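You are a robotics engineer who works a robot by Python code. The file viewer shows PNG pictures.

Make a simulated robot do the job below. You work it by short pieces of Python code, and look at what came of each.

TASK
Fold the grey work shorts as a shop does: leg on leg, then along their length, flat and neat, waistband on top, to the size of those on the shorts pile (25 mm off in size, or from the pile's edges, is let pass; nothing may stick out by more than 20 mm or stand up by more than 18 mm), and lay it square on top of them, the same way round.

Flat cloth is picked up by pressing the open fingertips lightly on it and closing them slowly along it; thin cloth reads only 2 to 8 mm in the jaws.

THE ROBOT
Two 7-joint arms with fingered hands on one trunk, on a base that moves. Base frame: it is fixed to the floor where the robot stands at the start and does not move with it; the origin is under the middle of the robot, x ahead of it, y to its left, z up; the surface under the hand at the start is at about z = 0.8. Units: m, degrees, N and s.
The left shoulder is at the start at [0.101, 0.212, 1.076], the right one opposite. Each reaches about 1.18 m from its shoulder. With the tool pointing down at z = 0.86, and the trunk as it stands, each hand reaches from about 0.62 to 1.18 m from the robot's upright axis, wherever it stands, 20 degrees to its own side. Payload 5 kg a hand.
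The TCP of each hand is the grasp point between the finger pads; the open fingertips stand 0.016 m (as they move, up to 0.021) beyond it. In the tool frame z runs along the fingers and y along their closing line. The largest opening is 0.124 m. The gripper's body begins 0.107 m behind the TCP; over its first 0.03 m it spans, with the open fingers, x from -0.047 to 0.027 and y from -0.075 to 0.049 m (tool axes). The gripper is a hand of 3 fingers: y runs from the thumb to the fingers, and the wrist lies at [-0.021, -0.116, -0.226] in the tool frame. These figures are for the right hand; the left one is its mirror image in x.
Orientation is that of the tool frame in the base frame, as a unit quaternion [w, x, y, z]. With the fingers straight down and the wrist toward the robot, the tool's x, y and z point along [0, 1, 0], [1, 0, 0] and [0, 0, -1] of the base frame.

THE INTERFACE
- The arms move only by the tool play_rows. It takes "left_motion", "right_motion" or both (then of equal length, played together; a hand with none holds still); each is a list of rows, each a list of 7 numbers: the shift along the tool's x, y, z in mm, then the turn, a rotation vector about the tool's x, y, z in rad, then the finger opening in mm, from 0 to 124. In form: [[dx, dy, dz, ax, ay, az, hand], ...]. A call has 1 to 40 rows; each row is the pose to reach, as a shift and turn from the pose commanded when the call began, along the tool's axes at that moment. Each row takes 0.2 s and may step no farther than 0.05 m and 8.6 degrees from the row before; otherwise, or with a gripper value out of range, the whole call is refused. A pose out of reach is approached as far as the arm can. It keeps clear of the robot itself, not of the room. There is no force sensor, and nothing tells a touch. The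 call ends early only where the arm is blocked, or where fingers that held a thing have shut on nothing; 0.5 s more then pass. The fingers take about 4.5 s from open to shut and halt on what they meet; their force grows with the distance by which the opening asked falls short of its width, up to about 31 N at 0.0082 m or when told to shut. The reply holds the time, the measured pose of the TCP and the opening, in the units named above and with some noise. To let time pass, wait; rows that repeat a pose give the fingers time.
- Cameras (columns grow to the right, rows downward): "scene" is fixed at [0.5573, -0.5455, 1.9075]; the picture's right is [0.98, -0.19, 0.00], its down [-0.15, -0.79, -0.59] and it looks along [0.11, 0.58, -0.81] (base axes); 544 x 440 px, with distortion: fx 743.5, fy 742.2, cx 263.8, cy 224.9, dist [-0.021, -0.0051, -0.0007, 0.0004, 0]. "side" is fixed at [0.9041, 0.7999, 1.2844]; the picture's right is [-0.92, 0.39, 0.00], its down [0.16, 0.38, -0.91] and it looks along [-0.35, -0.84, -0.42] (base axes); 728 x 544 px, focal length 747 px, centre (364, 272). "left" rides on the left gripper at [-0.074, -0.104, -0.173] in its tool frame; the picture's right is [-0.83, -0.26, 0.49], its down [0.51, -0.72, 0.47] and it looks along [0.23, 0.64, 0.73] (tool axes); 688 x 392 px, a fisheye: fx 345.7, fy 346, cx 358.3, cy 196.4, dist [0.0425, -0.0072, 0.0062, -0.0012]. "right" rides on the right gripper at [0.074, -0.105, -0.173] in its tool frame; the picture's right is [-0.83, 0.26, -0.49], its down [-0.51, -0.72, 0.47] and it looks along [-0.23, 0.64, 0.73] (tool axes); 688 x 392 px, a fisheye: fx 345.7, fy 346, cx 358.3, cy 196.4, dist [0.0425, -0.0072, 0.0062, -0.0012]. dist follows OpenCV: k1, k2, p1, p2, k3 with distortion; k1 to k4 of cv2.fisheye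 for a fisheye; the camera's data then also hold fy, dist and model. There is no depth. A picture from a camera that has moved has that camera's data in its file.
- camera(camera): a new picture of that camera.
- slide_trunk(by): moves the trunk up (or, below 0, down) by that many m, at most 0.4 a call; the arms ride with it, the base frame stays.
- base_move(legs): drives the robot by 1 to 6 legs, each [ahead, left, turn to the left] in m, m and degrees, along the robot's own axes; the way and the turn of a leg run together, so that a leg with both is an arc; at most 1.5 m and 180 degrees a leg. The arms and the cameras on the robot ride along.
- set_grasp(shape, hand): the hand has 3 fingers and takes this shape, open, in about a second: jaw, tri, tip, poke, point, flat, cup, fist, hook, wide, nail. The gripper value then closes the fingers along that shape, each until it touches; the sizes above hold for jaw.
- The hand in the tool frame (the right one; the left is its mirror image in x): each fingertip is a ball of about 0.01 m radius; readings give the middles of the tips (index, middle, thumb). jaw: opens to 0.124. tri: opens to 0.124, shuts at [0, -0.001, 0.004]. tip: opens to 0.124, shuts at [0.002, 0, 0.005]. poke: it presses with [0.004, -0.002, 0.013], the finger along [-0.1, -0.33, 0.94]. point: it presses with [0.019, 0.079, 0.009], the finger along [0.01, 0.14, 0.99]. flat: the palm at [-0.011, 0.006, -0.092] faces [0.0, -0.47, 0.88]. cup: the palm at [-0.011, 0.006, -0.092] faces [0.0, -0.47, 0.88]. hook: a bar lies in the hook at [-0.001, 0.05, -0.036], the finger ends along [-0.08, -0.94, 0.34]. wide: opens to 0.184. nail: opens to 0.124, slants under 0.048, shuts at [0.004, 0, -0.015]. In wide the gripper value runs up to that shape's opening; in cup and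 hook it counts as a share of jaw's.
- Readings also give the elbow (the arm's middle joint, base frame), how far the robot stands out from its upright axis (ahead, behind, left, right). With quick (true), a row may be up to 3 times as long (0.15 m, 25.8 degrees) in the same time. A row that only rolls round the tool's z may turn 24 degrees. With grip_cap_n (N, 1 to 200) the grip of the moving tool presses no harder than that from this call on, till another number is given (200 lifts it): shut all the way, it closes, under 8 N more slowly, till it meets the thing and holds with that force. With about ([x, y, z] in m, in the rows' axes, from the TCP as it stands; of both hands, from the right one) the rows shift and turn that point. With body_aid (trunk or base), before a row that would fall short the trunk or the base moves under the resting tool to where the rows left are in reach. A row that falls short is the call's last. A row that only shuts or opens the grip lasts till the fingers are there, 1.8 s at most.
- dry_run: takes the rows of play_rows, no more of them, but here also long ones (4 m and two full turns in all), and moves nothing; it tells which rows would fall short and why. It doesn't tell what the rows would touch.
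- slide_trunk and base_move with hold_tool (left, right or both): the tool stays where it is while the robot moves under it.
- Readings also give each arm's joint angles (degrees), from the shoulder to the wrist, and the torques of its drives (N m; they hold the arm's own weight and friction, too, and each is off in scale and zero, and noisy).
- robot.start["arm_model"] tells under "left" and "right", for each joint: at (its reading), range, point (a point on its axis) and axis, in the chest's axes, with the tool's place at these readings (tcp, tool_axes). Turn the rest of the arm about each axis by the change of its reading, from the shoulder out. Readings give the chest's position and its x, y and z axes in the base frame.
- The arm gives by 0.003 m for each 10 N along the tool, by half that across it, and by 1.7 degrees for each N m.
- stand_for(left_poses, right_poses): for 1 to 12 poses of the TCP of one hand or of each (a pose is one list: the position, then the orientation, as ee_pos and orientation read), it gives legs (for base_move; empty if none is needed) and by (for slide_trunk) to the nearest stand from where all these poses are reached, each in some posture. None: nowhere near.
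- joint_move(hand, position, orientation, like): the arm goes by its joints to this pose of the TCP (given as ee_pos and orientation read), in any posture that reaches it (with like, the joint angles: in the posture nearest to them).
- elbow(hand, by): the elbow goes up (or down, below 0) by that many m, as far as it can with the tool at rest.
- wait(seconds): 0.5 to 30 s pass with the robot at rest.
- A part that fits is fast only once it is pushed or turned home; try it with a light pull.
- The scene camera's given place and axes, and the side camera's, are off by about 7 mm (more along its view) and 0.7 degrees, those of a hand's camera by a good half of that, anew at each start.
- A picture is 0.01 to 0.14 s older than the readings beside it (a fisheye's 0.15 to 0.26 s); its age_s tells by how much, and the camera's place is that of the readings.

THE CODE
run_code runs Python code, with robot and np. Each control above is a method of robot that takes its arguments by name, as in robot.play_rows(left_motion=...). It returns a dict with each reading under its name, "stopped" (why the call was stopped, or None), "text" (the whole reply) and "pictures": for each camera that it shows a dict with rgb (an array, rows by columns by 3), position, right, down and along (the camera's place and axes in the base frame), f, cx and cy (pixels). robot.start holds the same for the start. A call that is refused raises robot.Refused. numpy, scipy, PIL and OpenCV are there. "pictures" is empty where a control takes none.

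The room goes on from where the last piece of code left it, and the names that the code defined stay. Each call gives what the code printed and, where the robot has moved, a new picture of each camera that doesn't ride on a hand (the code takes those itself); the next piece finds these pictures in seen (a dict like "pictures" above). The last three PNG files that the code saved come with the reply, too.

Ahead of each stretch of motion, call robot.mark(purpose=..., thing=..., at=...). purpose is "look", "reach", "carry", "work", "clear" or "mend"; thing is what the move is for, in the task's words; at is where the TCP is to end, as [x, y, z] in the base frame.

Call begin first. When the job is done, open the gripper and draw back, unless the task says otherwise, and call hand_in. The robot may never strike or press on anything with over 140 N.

Request:
begin()

```text
The code runs in /workdir/runs/start0.
time: 0.0
left_ee_pos: [0.5923, 0.4211, 1.0657]
left_orientation: [0.0, 0.706, 0.708, 0.0]
left_opening: 0.1235
left_shape: jaw
left_fingertips: [[-0.0086, 0.0709, 0.0048], [0.0159, 0.0709, 0.0053], [0.0001, -0.0718, 0.0023]]
left_joint angles: [82.4, 73.0, -6.3, 124.9, 77.5, -101.9, 36.0]
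left_joint torques: [20.19, 23.28, 15.05, -3.05, -0.74, 1.08, -0.21]
left_elbow: [0.229, 0.6681, 1.0011]
right_ee_pos: [0.6626, -0.2001, 1.0482]
right_orientation: [-0.002, 0.705, 0.71, 0.001]
right_opening: 0.1237
right_shape: jaw
right_fingertips: [[0.0086, 0.071, 0.0039], [-0.0161, 0.0729, 0.005], [-0.0001, -0.0716, 0.0016]]
right_joint angles: [127.2, 57.1, -62.4, 125.2, -107.6, 97.2, -117.9]
right_joint torques: [39.71, 3.42, 13.8, -1.31, -0.84, -0.15, 0.06]
right_elbow: [0.388, -0.5959, 1.095]
trunk travel left (down, up): [-0.265, 0.299]
robot x, y, heading: [0.0047, -0.0013, 0.2]
stands out: [0.76, 0.3, 0.76, 0.68]
chest position: [0.0852, -0.0, 1.0882]
chest axes: [[0.8022, 0.0, -0.5971], [0.0, 1.0, 0.0], [0.5971, 0.0, 0.8022]]
at 0 s; pictures: scene, side
```

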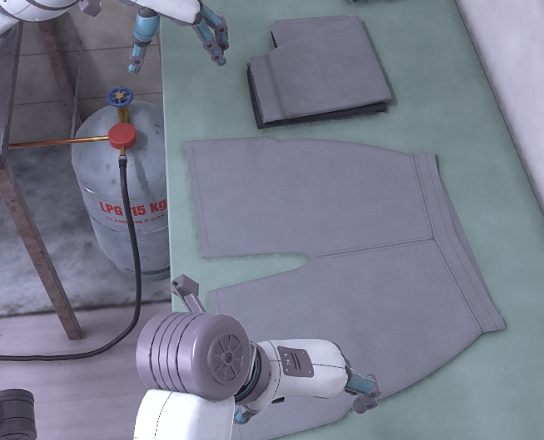

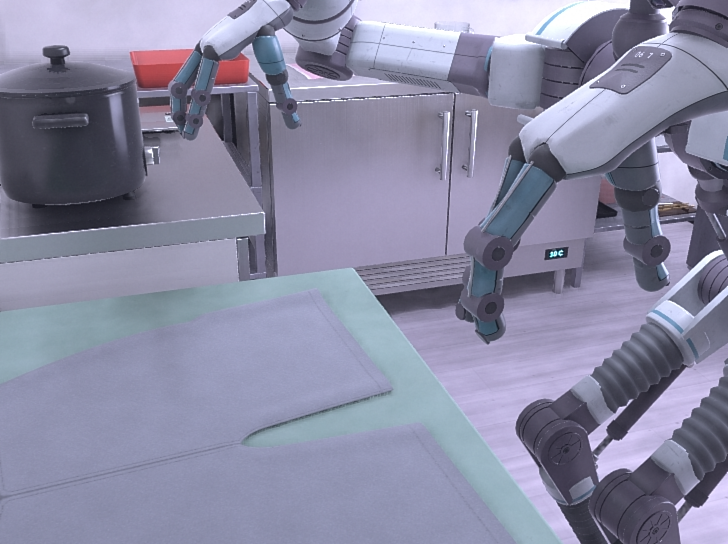

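```python
import cv2, json
from PIL import Image
print(robot.start.keys())
for k,v in robot.start['pictures'].items():
    print(k,{a:(b if a!='rgb' else b.shape) for a,b in v.items()})
P={}
for c in ['scene','side','left','right']:
    r=robot.camera(camera=c)
    P[c]=r['pictures'][c]
    print(c,{a:(b if a!='rgb' else b.shape) for a,b in P[c].items()})
def save(img,name,s=1):
    im=Image.fromarray(img)
    if s!=1: im=im.resize((int(im.width*s),int(im.height*s)),Image.LANCZOS)
    im.save(name)
save(P['scene']['rgb'],'scene0.png',2.5)
save(P['left']['rgb'],'left0.png',2)
save(P['right']['rgb'],'right0.png',2)
print(robot.start['arm_model'])
```

```text
dict_keys(['stopped', 'text', 'time', 'left_ee_pos', 'left_orientation', 'left_opening', 'left_shape', 'left_fingertips', 'left_joint angles', 'left_joint torques', 'left_elbow', 'right_ee_pos', 'right_orientation', 'right_opening', 'right_shape', 'right_fingertips', 'right_joint angles', 'right_joint torques', 'right_elbow', 'trunk travel left (down, up)', 'robot x, y, heading', 'stands out', 'chest position', 'chest axes', 'pictures', 'arm_model'])
scene {'position': array([ 0.5573, -0.5455,  1.9075]), 'right': array([ 0.9821, -0.1883,  0.    ]), 'down': array([-0.152 , -0.7926, -0.5905]), 'along': array([ 0.1112,  0.5799, -0.8071]), 'f': 743.5, 'cx': 263.8, 'cy': 224.9, 'fy': 742.2, 'dist': array([-0.021 , -0.0051, -0.0007,  0.0004,  0.    ]), 'model': 'radial', 'age_s': 0.132, 'rgb': (440, 544, 3)}
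right {'position': array([ 0.557 , -0.1276,  1.2218]), 'right': array([ 0.2688, -0.8298,  0.4891]), 'down': array([-0.7183, -0.511 , -0.4722]), 'along': array([ 0.6417, -0.2245, -0.7334]), 'f': 345.7, 'cx': 358.3, 'cy': 196.4, 'fy': 346.0, 'dist': array([ 0.0425, -0.0072,  0.0062, -0.0012]), 'model': 'fisheye', 'age_s': 0.174, 'rgb': (392, 688, 3)}
left {'position': array([0.4876, 0.3479, 1.2387]), 'right': array([-0.2577, -0.8316, -0.492 ]), 'down': array([-0.7246,  0.5031, -0.4708]), 'along': array([ 0.6391,  0.2353, -0.7323]), 'f': 345.7, 'cx': 358.3, 'cy': 196.4, 'fy': 346.0, 'dist': array([ 0.0425, -0.0072,  0.0062, -0.0012]), 'model': 'fisheye', 'age_s': 0.242, 'rgb': (392, 688, 3)}
side {'position': array([0.9041, 0.7999, 1.2844]), 'right': array([-0.9223,  0.3865,  0.    ]), 'down': array([ 0.161 ,  0.3843, -0.909 ]), 'along': array([-0.3513, -0.8384, -0.4167]), 'f': 747.3, 'cx': 364.0, 'cy': 272.0, 'age_s': 0.114, 'rgb': (544, 728, 3)}
scene {'position': array([ 0.5573, -0.5455,  1.9075]), 'right': array([ 0.9821, -0.1883,  0.    ]), 'down': array([-0.152 , -0.7926, -0.5905]), 'along': array([ 0.1112,  0.5799, -0.8071]), 'f': 743.5, 'cx': 263.8, 'cy': 224.9, 'fy': 742.2, 'dist': array([-0.021 , -0.0051, -0.0007,  0.0004,  0.    ]), 'model': 'radial', 'age_s': 0.132, 'rgb': (440, 544, 3)}
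side {'position': array([0.9041, 0.7999, 1.2844]), 'right': array([-0.9223,  0.3865,  0.    ]), 'down': array([ 0.161 ,  0.3843, -0.909 ]), 'along': array([-0.3513, -0.8384, -0.4167]), 'f': 747.3, 'cx': 364.0, 'cy': 272.0, 'age_s': 0.114, 'rgb': (544, 728, 3)}
left {'position': array([0.4876, 0.3479, 1.2387]), 'right': array([-0.2577, -0.8316, -0.492 ]), 'down': array([-0.7246,  0.5031, -0.4708]), 'along': array([ 0.6391,  0.2353, -0.7323]), 'f': 345.7, 'cx': 358.3, 'cy': 196.4, 'fy': 346.0, 'dist': array([ 0.0425, -0.0072,  0.0062, -0.0012]), 'model': 'fisheye', 'age_s': 0.242, 'rgb': (392, 688, 3)}
right {'position': array([ 0.557 , -0.1276,  1.2218]), 'right': array([ 0.2688, -0.8298,  0.4891]), 'down': array([-0.7183, -0.511 , -0.4722]), 'along': array([ 0.6417, -0.2245, -0.7334]), 'f': 345.7, 'cx': 358.3, 'cy': 196.4, 'fy': 346.0, 'dist': array([ 0.0425, -0.0072,  0.0062, -0.0012]), 'model': 'fisheye', 'age_s': 0.174, 'rgb': (392, 688, 3)}
{'left': {'at': [82.42, 72.97, -6.32, 124.91, 77.51, -101.9, 36.05], 'range': [[-66.0, 170.0], [-23.0, 147.0], [-147.0, 147.0], [2.0, 144.0], [-164.0, 164.0], [-115.0, 115.0], [-172.0, 172.0]], 'point': [[0.02, 0.1279, 0.0], [0.02, 0.2117, 0.0], [0.0617, 0.3489, -0.0055], [0.1674, 0.668, 0.0164], [0.1845, 0.6144, 0.1509], [0.1926, 0.4422, 0.3968], [0.2454, 0.4423, 0.3813]], 'axis': [[0.0, -1.0, 0.0], [0.1318, 0.0, 0.9913], [-0.2904, -0.9561, 0.0386], [0.9275, -0.2912, -0.2344], [-0.0268, 0.5736, -0.8187], [-0.1634, -0.8105, -0.5625], [-0.9595, -0.0022, 0.2819]], 'slides': [False, False, False, False, False, False, False], 'tcp': [0.4201, 0.4212, 0.2849], 'tool_axes': [[-0.003, 1.0, -0.0026], [0.8025, 0.004, 0.5966], [0.5966, -0.0003, -0.8025]]}, 'right': {'at': [127.17, 57.05, -62.35, 125.25, -107.63, 97.19, -117.86], 'range': [[-66.0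, 170.0], [-23.0, 147.0], [-147.0, 147.0], [2.0, 144.0], [-164.0, 164.0], [-115.0, 115.0], [-172.0, 172.0]], 'point': [[0.02, -0.128, 0.0], [0.02, -0.2117, 0.0], [0.0822, -0.3322, 0.0472], [0.2385, -0.5959, 0.1866], [0.2584, -0.4865, 0.2809], [0.2598, -0.2229, 0.4248], [0.3125, -0.2225, 0.4092]], 'axis': [[0.0, -1.0, 0.0], [0.6042, 0.0, -0.7969], [0.4334, -0.8392, 0.3286], [-0.8455, -0.2524, 0.4706], [0.0047, 0.8778, 0.4791], [-0.2529, 0.4646, -0.8487], [0.9593, 0.0064, -0.2823]], 'slides': [False, False, False, False, False, False, False], 'tcp': [0.487, -0.2001, 0.3127], 'tool_axes': [[-0.007, 1.0, -0.0011], [0.8028, 0.0062, 0.5962], [0.5962, 0.0033, -0.8028]]}}
at 0 s; pictures: scene0.png, left0.png, right0.png
```

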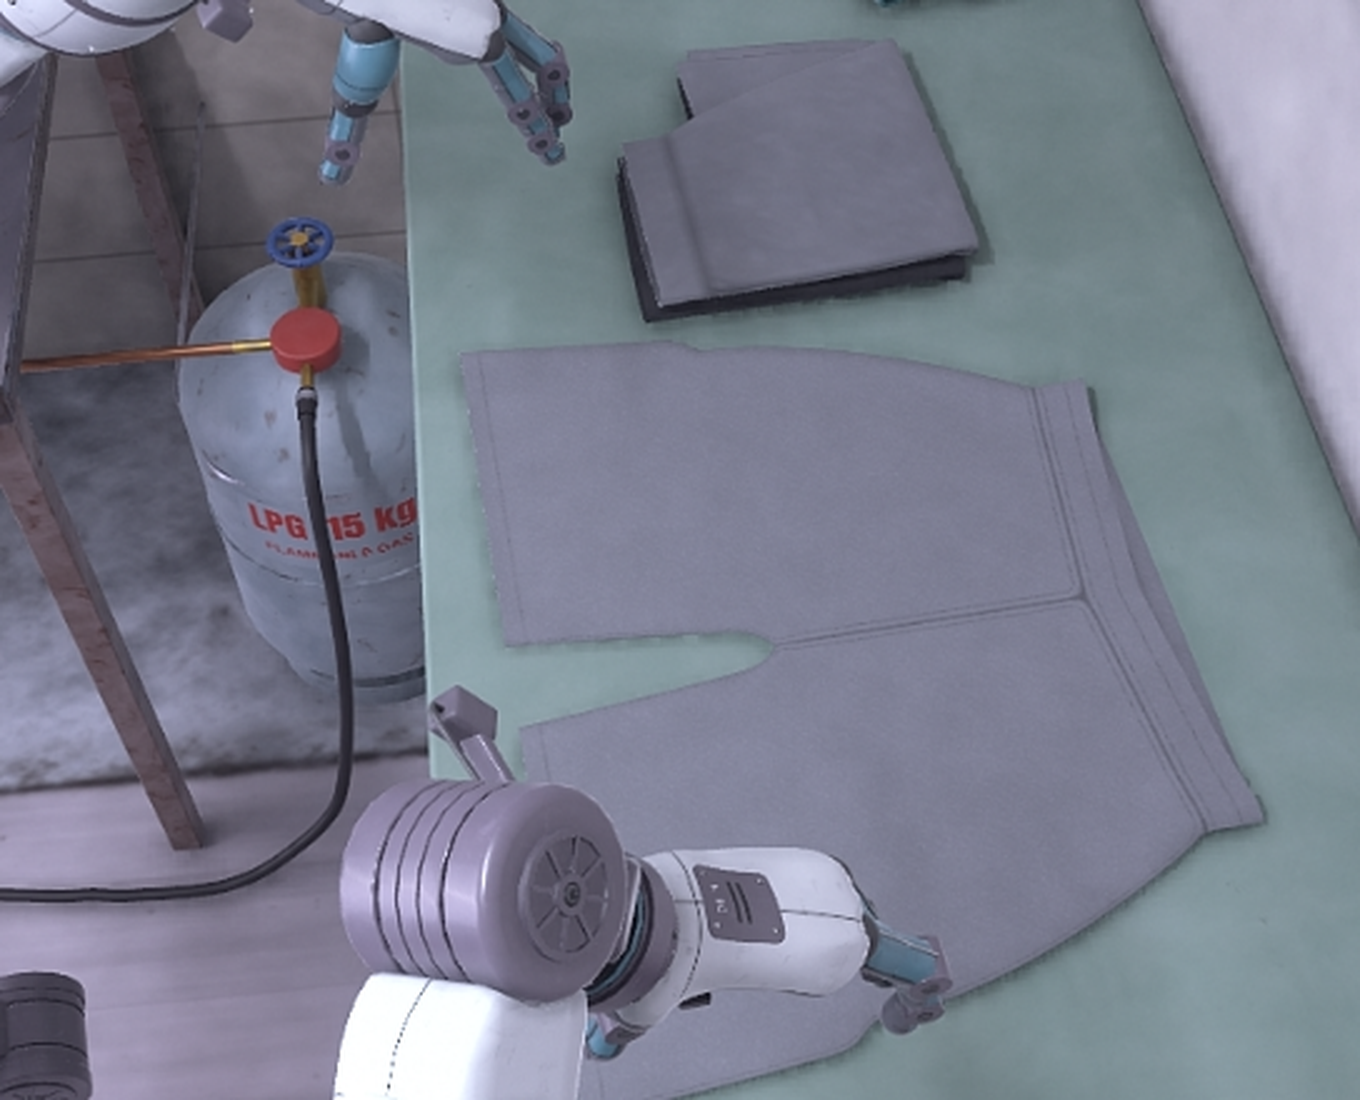

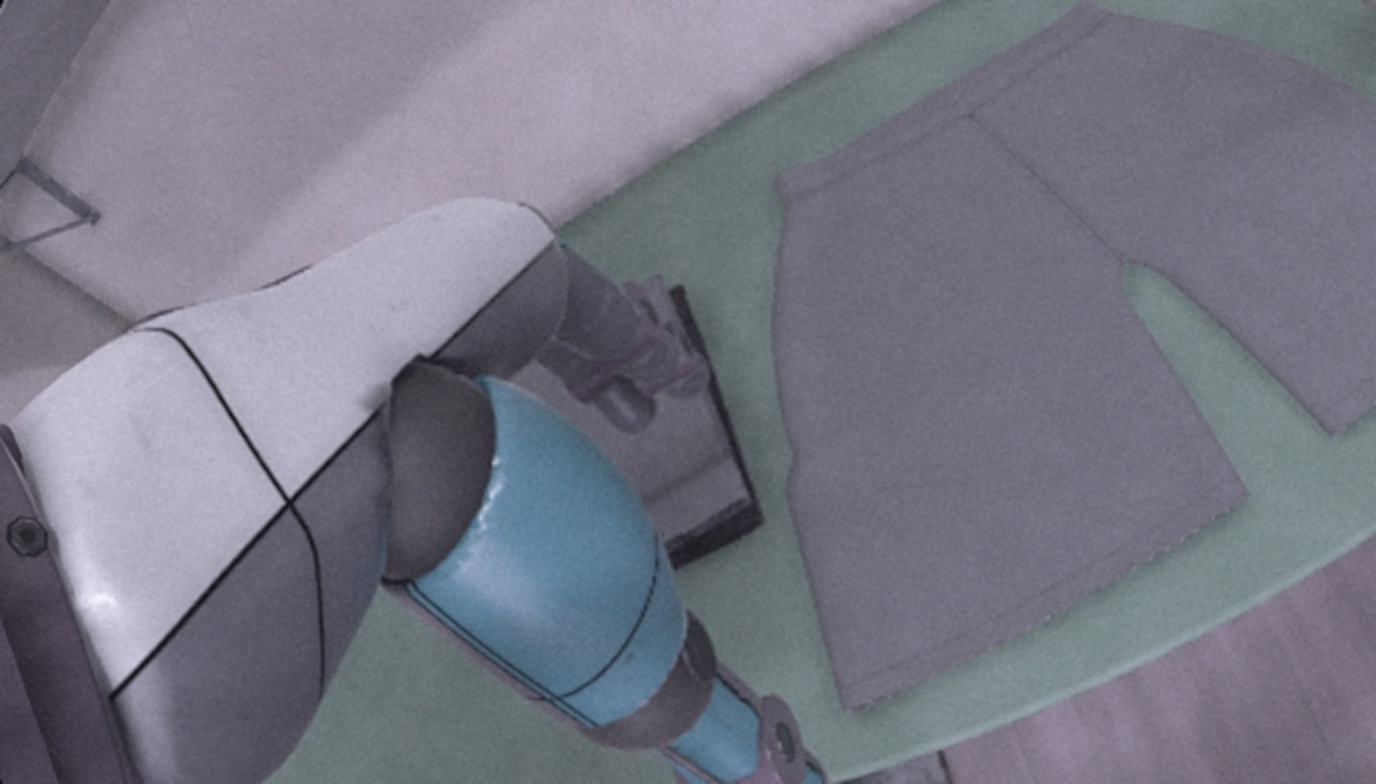

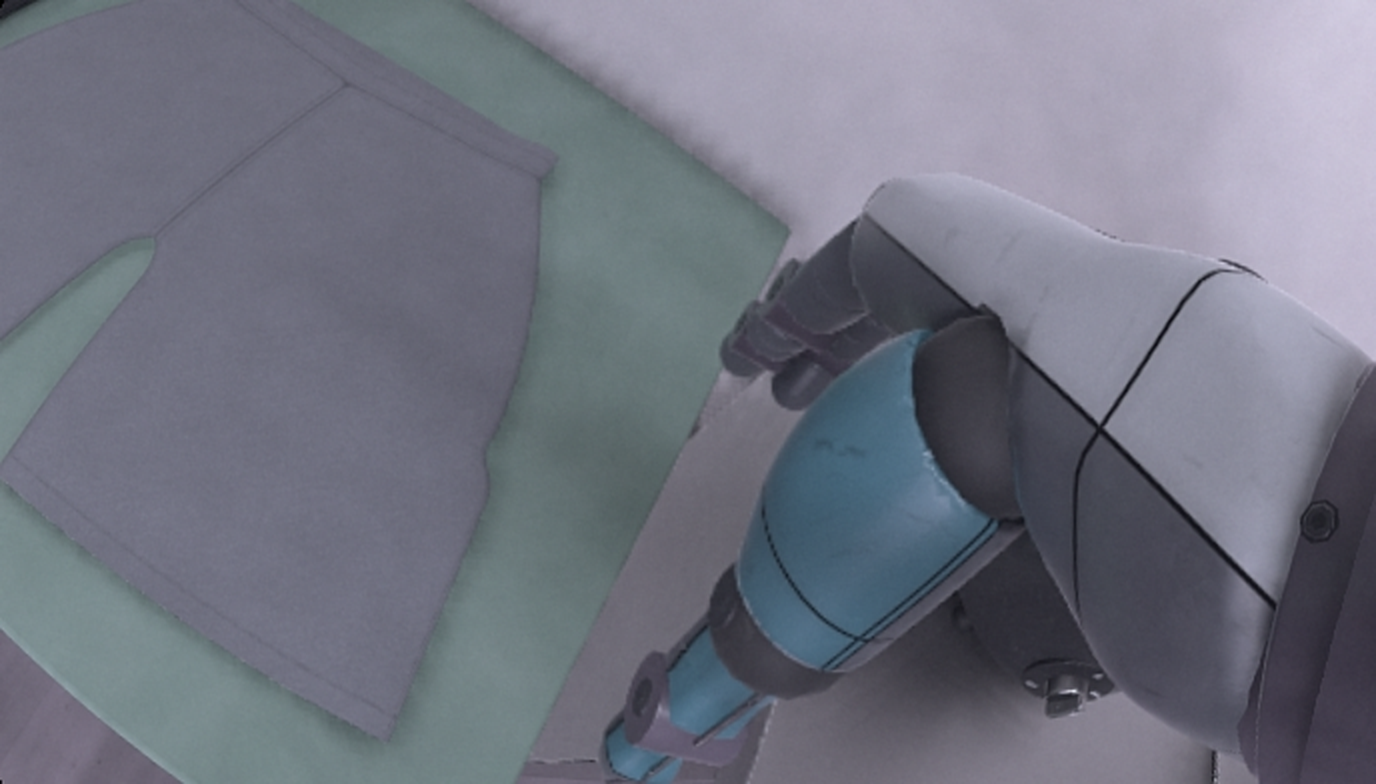

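```python
def Rm(p): return np.array([p['right'],p['down'],p['along']],float)
def proj(p,X):
    X=np.atleast_2d(np.asarray(X,float))
    c=(X-np.array(p['position']))@Rm(p).T
    fy=p.get('fy',p['f']); m=p.get('model')
    x=c[:,0]/c[:,2]; y=c[:,1]/c[:,2]
    if m=='fisheye':
        rr=np.hypot(c[:,0],c[:,1])+1e-12
        th=np.arctan2(rr,c[:,2]); k=p['dist']
        td=th*(1+k[0]*th**2+k[1]*th**4+k[2]*th**6+k[3]*th**8)
        x=td*c[:,0]/rr; y=td*c[:,1]/rr
        x=np.where(th>1.5,1e3,x)
    elif m=='radial':
        k1,k2,p1,p2,k3=p['dist']; r2=x*x+y*y
        g=1+k1*r2+k2*r2**2+k3*r2**3
        x,y=x*g+2*p1*x*y+p2*(r2+2*x*x), y*g+p1*(r2+2*y*y)+2*p2*x*y
    return np.stack([p['f']*x+p['cx'],fy*y+p['cy']],1)
def ray(p,uv):
    uv=np.atleast_2d(np.asarray(uv,float))
    K=np.array([[p['f'],0,p['cx']],[0,p.get('fy',p['f']),p['cy']],[0,0,1]])
    m=p.get('model')
    if m=='fisheye':
        n=cv2.fisheye.undistortPoints(uv.reshape(-1,1,2),K,np.array(p['dist'])).reshape(-1,2)
    elif m=='radial':
        n=cv2.undistortPoints(uv.reshape(-1,1,2),K,np.array(p['dist'])).reshape(-1,2)
    else:
        n=(uv-[p['cx'],p['cy']])/p['f']
    d=np.c_[n,np.ones(len(n))]@Rm(p)
    return d/np.linalg.norm(d,axis=1,keepdims=True)
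def onz(p,uv,z):
    d=ray(p,uv); o=np.array(p['position'])
    return o+d*((z-o[2])/d[:,2])[:,None]
def tri(obs):
    A=np.zeros((3,3));b=np.zeros(3)
    for p,uv in obs:
        d=ray(p,uv)[0];M=np.eye(3)-np.outer(d,d);A+=M;b+=M@np.array(p['position'])
    X=np.linalg.solve(A,b)
    return X,[np.round(proj(p,X)[0]-uv,1) for p,uv in obs]
def top(p,z,xr=(0.35,1.2),yr=(-0.45,0.7),res=0.001,grid=True,gain=None):
    # picture: up = +x, left = +y
    xs=np.arange(xr[1],xr[0],-res); ys=np.arange(yr[1],yr[0],-res)
    Y,X=np.meshgrid(ys,xs)
    uv=proj(p,np.c_[X.ravel(),Y.ravel(),np.full(X.size,z)]).astype(np.float32)
    im=cv2.remap(p['rgb'],uv[:,0].reshape(X.shape),uv[:,1].reshape(X.shape),cv2.INTER_CUBIC)
    if gain: im=np.clip((im.astype(float)-gain[0])*gain[1],0,255).astype(np.uint8)
    im=np.ascontiguousarray(im)
    if grid:
        ov=im.copy()
        for x in np.arange(np.ceil(xr[0]*20)/20,xr[1],0.05):
            r=int(round((xr[1]-x)/res)); cv2.line(ov,(0,r),(im.shape[1],r),(255,255,0),1); cv2.putText(im,'%.2f'%x,(2,r-2),0,0.4,(255,0,0),1);cv2.putText(ov,'%.2f'%x,(2,r-2),0,0.4,(255,0,0),1)
        for y in np.arange(np.ceil(yr[0]*20)/20,yr[1],0.05):
            c=int(round((yr[1]-y)/res)); cv2.line(ov,(c,0),(c,im.shape[0]),(255,255,0),1); cv2.putText(im,'%.2f'%y,(c+2,12),0,0.4,(255,0,0),1);cv2.putText(ov,'%.2f'%y,(c+2,12),0,0.4,(255,0,0),1)
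        im=cv2.addWeighted(im,0.8,ov,0.2,0)
    return im
S,D,L,R=P['scene'],P['side'],P['left'],P['right']
print('crotch',tri([(S,(776/2.5,648/2.5)),(D,(241,443)),(L,(1127/2,262/2)),(R,(155/2,238/2))]))
print('hem inner L',tri([(S,(506/2.5,646/2.5)),(D,(421,422)),(L,(1247/2,493/2))]))
print('hem inner R',tri([(S,(520/2.5,729/2.5)),(D,(393,389)),(L,(1335/2,436/2))]))
print('hem outer R',tri([(D,(320,289)),(R,(388/2,742/2))]))
print('hem outer L',tri([(S,(461/2.5,354/2.5)),(L,(845/2,711/2))]))
print('waist mid',tri([(S,(1084/2.5,597/2.5)),(L,(972/2,117/2)),(R,(346/2,85/2))]))
print('waist R',tri([(S,(1264/2.5,820/2.5)),(R,(558/2,158/2))]))
print('waist L',tri([(S,(1086/2.5,382/2.5)),(L,(776/2,177/2))]))
save(top(S,0.8),'t_scene.png');save(top(L,0.8),'t_left.png');save(top(R,0.8),'t_right.png')
```

```text
crotch (array([0.77397673, 0.16061507, 0.80051765]), [array([-1.9, -0.2]), array([ 1.8, -5.7]), array([-5.9,  1.4]), array([4.3, 2.9])])
hem inner L (array([0.58431241, 0.19609156, 0.79586018]), [array([-1.8,  2.5]), array([-1. , -4.1]), array([-5.6,  0.4])])
hem inner R (array([0.58330508, 0.12438977, 0.79618338]), [array([-2.2,  3.2]), array([ 0.5, -4.8]), array([-7. , -0.4])])
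hem outer R (array([ 0.57883949, -0.14870274,  0.79794605]), [array([-0.8, -0. ]), array([-0.7,  0.7])])
hem outer L (array([0.58695362, 0.48075089, 0.80093361]), [array([-2.4,  1.5]), array([-2.8, -3.3])])
waist mid (array([0.99974037, 0.15896998, 0.80676951]), [array([-3.2, -0.5]), array([-2.4, -0.7]), array([3. , 1.7])])
waist R (array([ 1.07051094, -0.03293944,  0.79845561]), [array([ 0.1, -2.1]), array([0.8, 1.7])])
waist L (array([1.06915028, 0.34864624, 0.8129178 ]), [array([-0.4,  0.8]), array([-0.8, -0.3])])
at 0 s; pictures: t_scene.png, t_left.png, t_right.png
```

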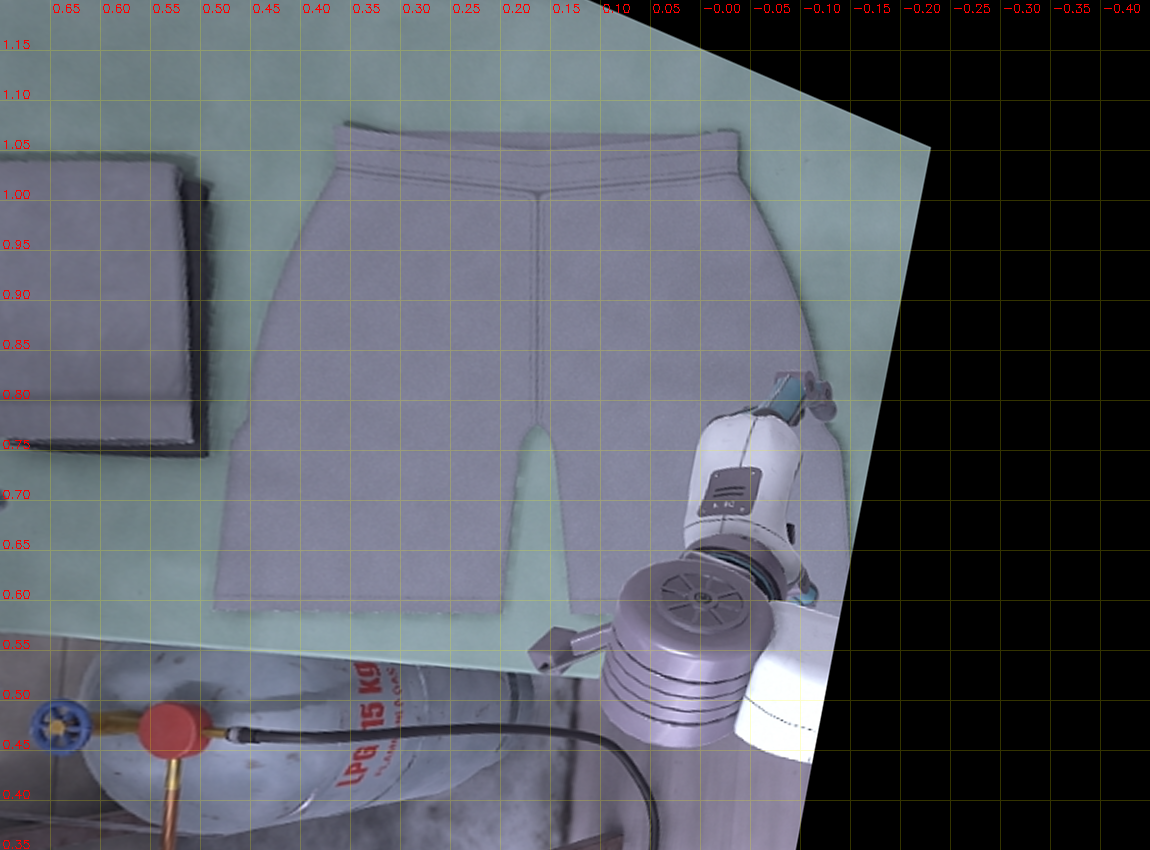

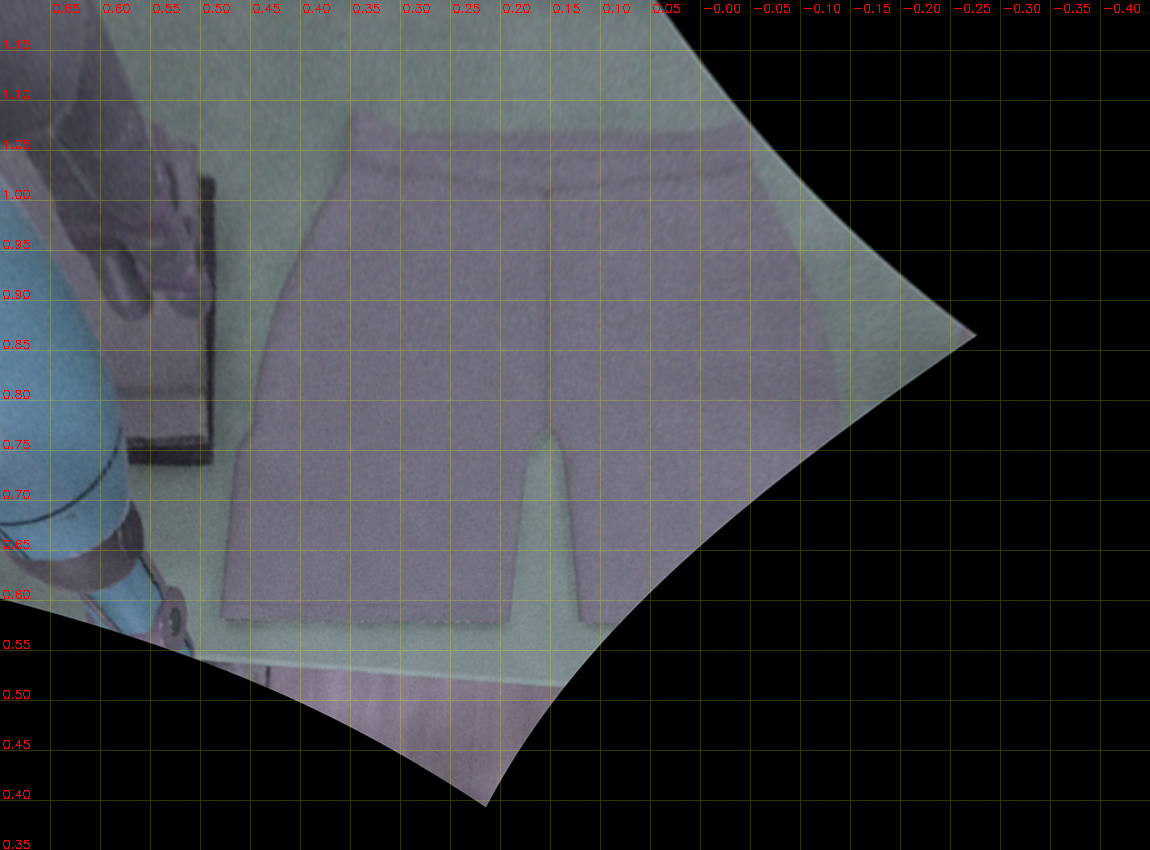

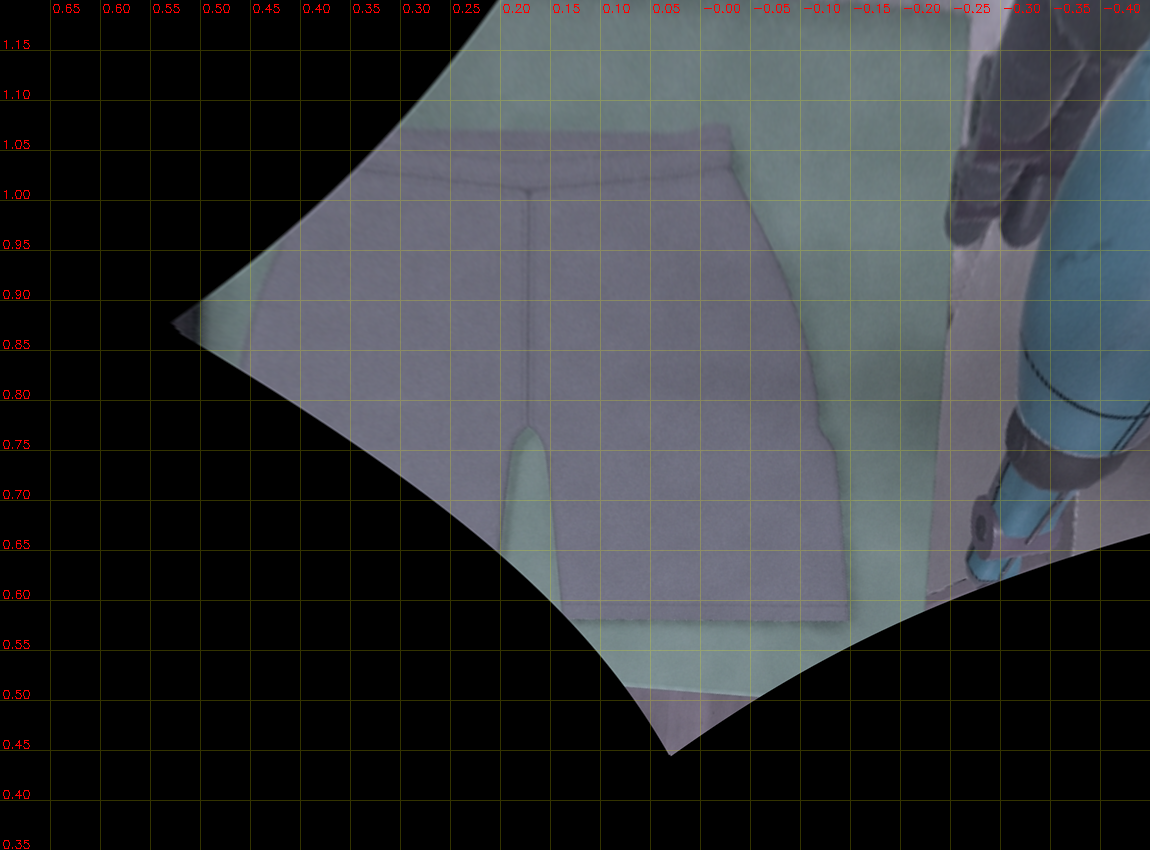

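```python
def avg(c,n=6):
    ims=[];
    for i in range(n):
        p=robot.camera(camera=c)['pictures'][c]; ims.append(p['rgb'].astype(float))
    p=dict(p); p['rgb']=np.clip(np.mean(ims,0)+0.5,0,255).astype(np.uint8); return p
S=avg('scene');D=avg('side');L=avg('left');R=avg('right')
S0,D0,L0,R0=S,D,L,R
def crop(p,box,s,gain=None):
    im=p['rgb'][box[1]:box[3],box[0]:box[2]]
    im=cv2.resize(im,None,fx=s,fy=s,interpolation=cv2.INTER_CUBIC)
    if gain: im=np.clip((im.astype(float)-gain[0])*gain[1],0,255).astype(np.uint8)
    return im
save(crop(S,(230,0,420,150),7,(20,1.7)),'a.png')
save(top(S,0.825,xr=(0.65,1.15),yr=(0.4,0.95),res=0.0005,gain=(20,1.7)),'b.png')
save(crop(L,(250,120,400,300),6,(20,1.7)),'c.png')
```

```text
at 0 s; pictures: a.png, b.png, c.png
```

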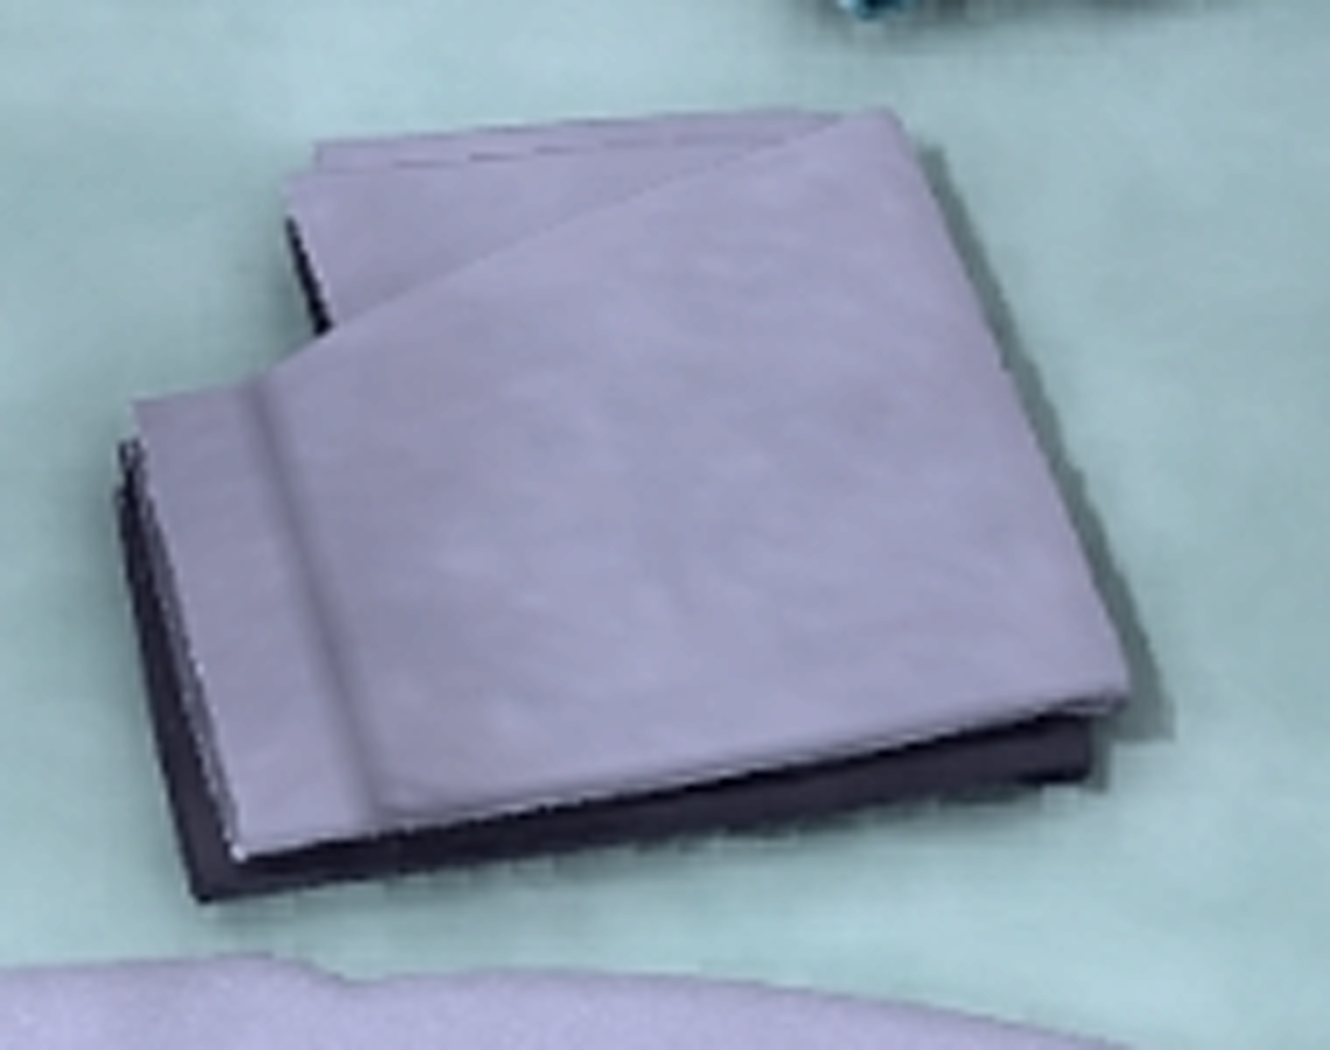

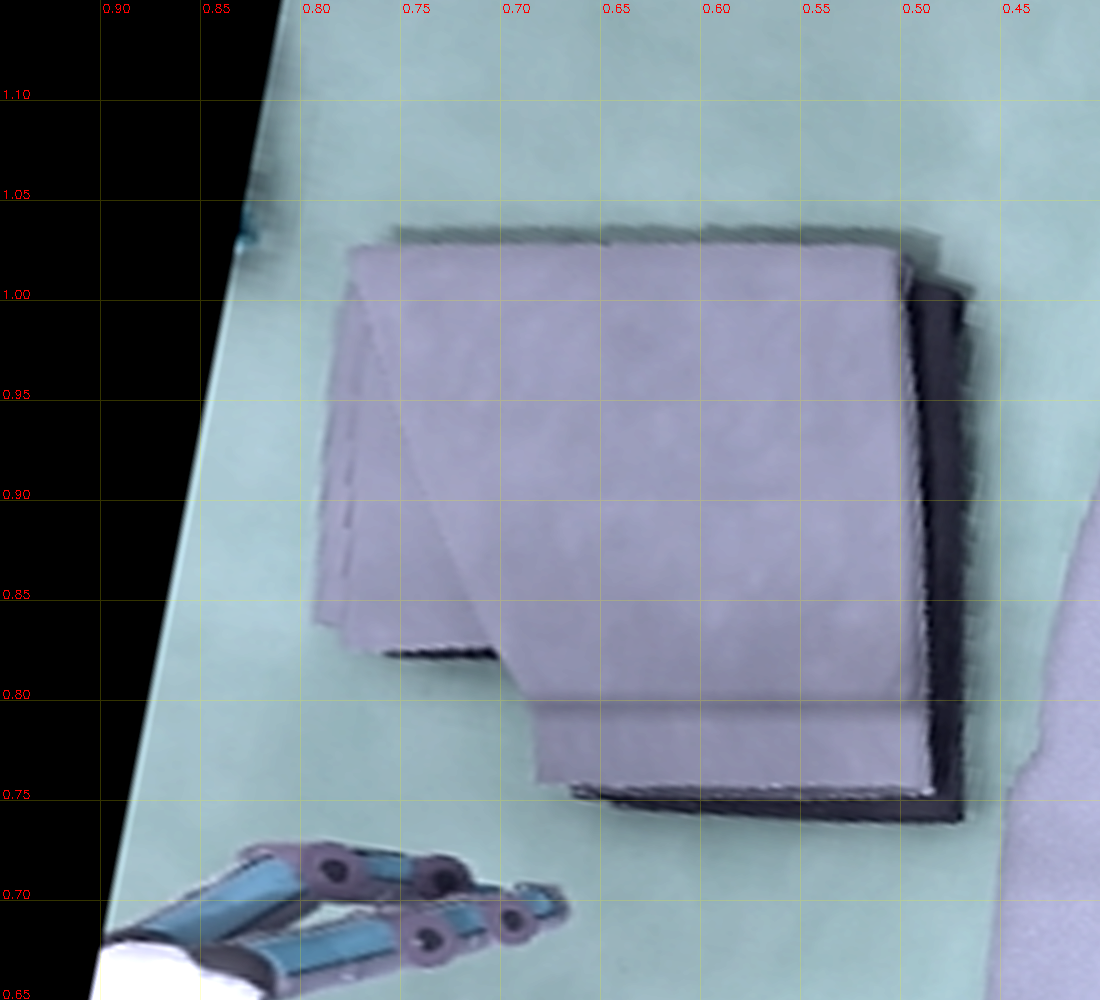

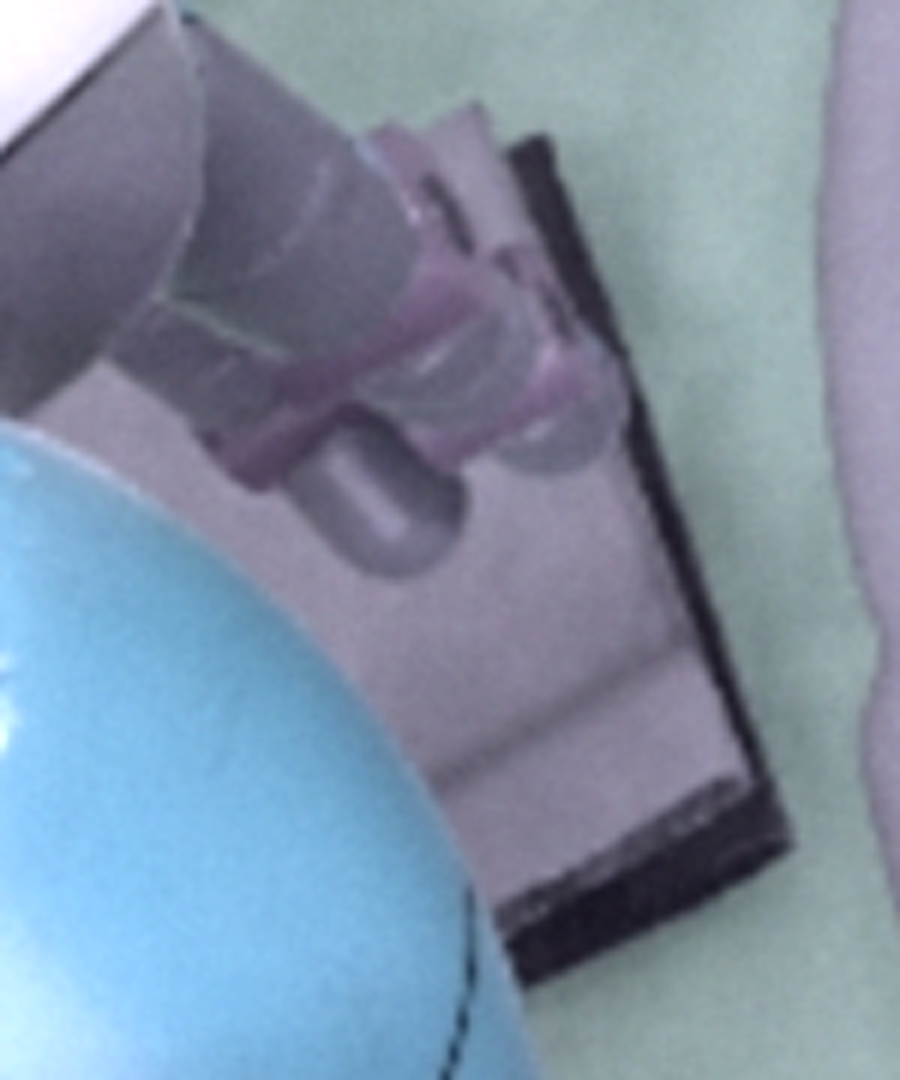

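```python
from scipy.spatial.transform import Rotation as Rot
def q2R(q): return Rot.from_quat([q[1],q[2],q[3],q[0]]).as_matrix()
def R2q(M):
    q=Rot.from_matrix(M).as_quat(); return [q[3],q[0],q[1],q[2]]
st=robot.start
def tips(st,h): return np.array(st[h+'_ee_pos'])+np.array(st[h+'_fingertips'])@q2R(st[h+'_orientation']).T
def overlay(p,pts,s=2,box=None,rad=0.01,gain=None):
    if box is None: box=(0,0,p['rgb'].shape[1],p['rgb'].shape[0])
    im=np.ascontiguousarray(crop(p,box,s,gain))
    uv=proj(p,pts)
    for X,u in zip(np.atleast_2d(pts),uv):
        d=(X-p['position'])@p['along']
        c=((u-box[:2]+0.5)*s-0.5)
        if np.all(np.abs(c)<1e4): cv2.circle(im,(int(round(c[0])),int(round(c[1]))),max(2,int(rad*p['f']/d*s)),(255,0,0),1)
    return im
T=np.r_[tips(st,'left'),tips(st,'right')]
print(T)
save(overlay(S,T,2.5),'a.png');save(overlay(D,T,2),'b.png')
for n,uv,z in [('stand leg',(75,338),0),('hose1',(5,357),0.01),('hose2',(80,354),0.01),('hose3',(130,322),0.03),('bottle foot',(158,279),0),('valve',(120,96),0.6),('stand top',(3,160),0.8)]:
    print(n,onz(S,uv,z))
for n,uv,z in [('table corner',(353,268),0.8),('tab edge',(560,540),0.8),('tab edge r',(0,311),0.8),('counter corner',(263,212),0.85)]:
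    print(n,onz(D,uv,z))
print(onz(S,[(161,5),(171,280),(455,0),(543,215)],0.8))
```

```text
[[ 0.66322404  0.4127006   1.0609    ]
 [ 0.66315474  0.4372005   1.0604    ]
 [ 0.5205      0.42099689  1.0634    ]
 [ 0.73353183 -0.1909818   1.04423726]
 [ 0.7356047  -0.21566287  1.04302976]
 [ 0.59100028 -0.20069943  1.04669972]]
stand leg [[0.21287262 0.53167234 0.        ]]
hose1 [[0.01836031 0.50235402 0.01      ]]
hose2 [[0.22637701 0.47261132 0.01      ]]
hose3 [[0.37533835 0.53702494 0.03      ]]
bottle foot [[0.46809483 0.68599496 0.        ]]
valve [[0.45965912 0.85432502 0.6       ]]
stand top [[0.23317355 0.50370344 0.8       ]]
table corner [[ 0.50585512 -0.19533768  0.8       ]]
tab edge [[0.55486008 0.40908057 0.8       ]]
tab edge r [[ 1.01508465 -0.25064489  0.8       ]]
counter corner [[ 0.60131841 -0.36470848  0.85      ]]
[[0.59272194 0.92904537 0.8       ]
 [0.52767546 0.16317479 0.8       ]
 [1.28169893 0.81674949 0.8       ]
 [1.22654881 0.17438528 0.8       ]]
at 0 s; pictures: a.png, b.png
```

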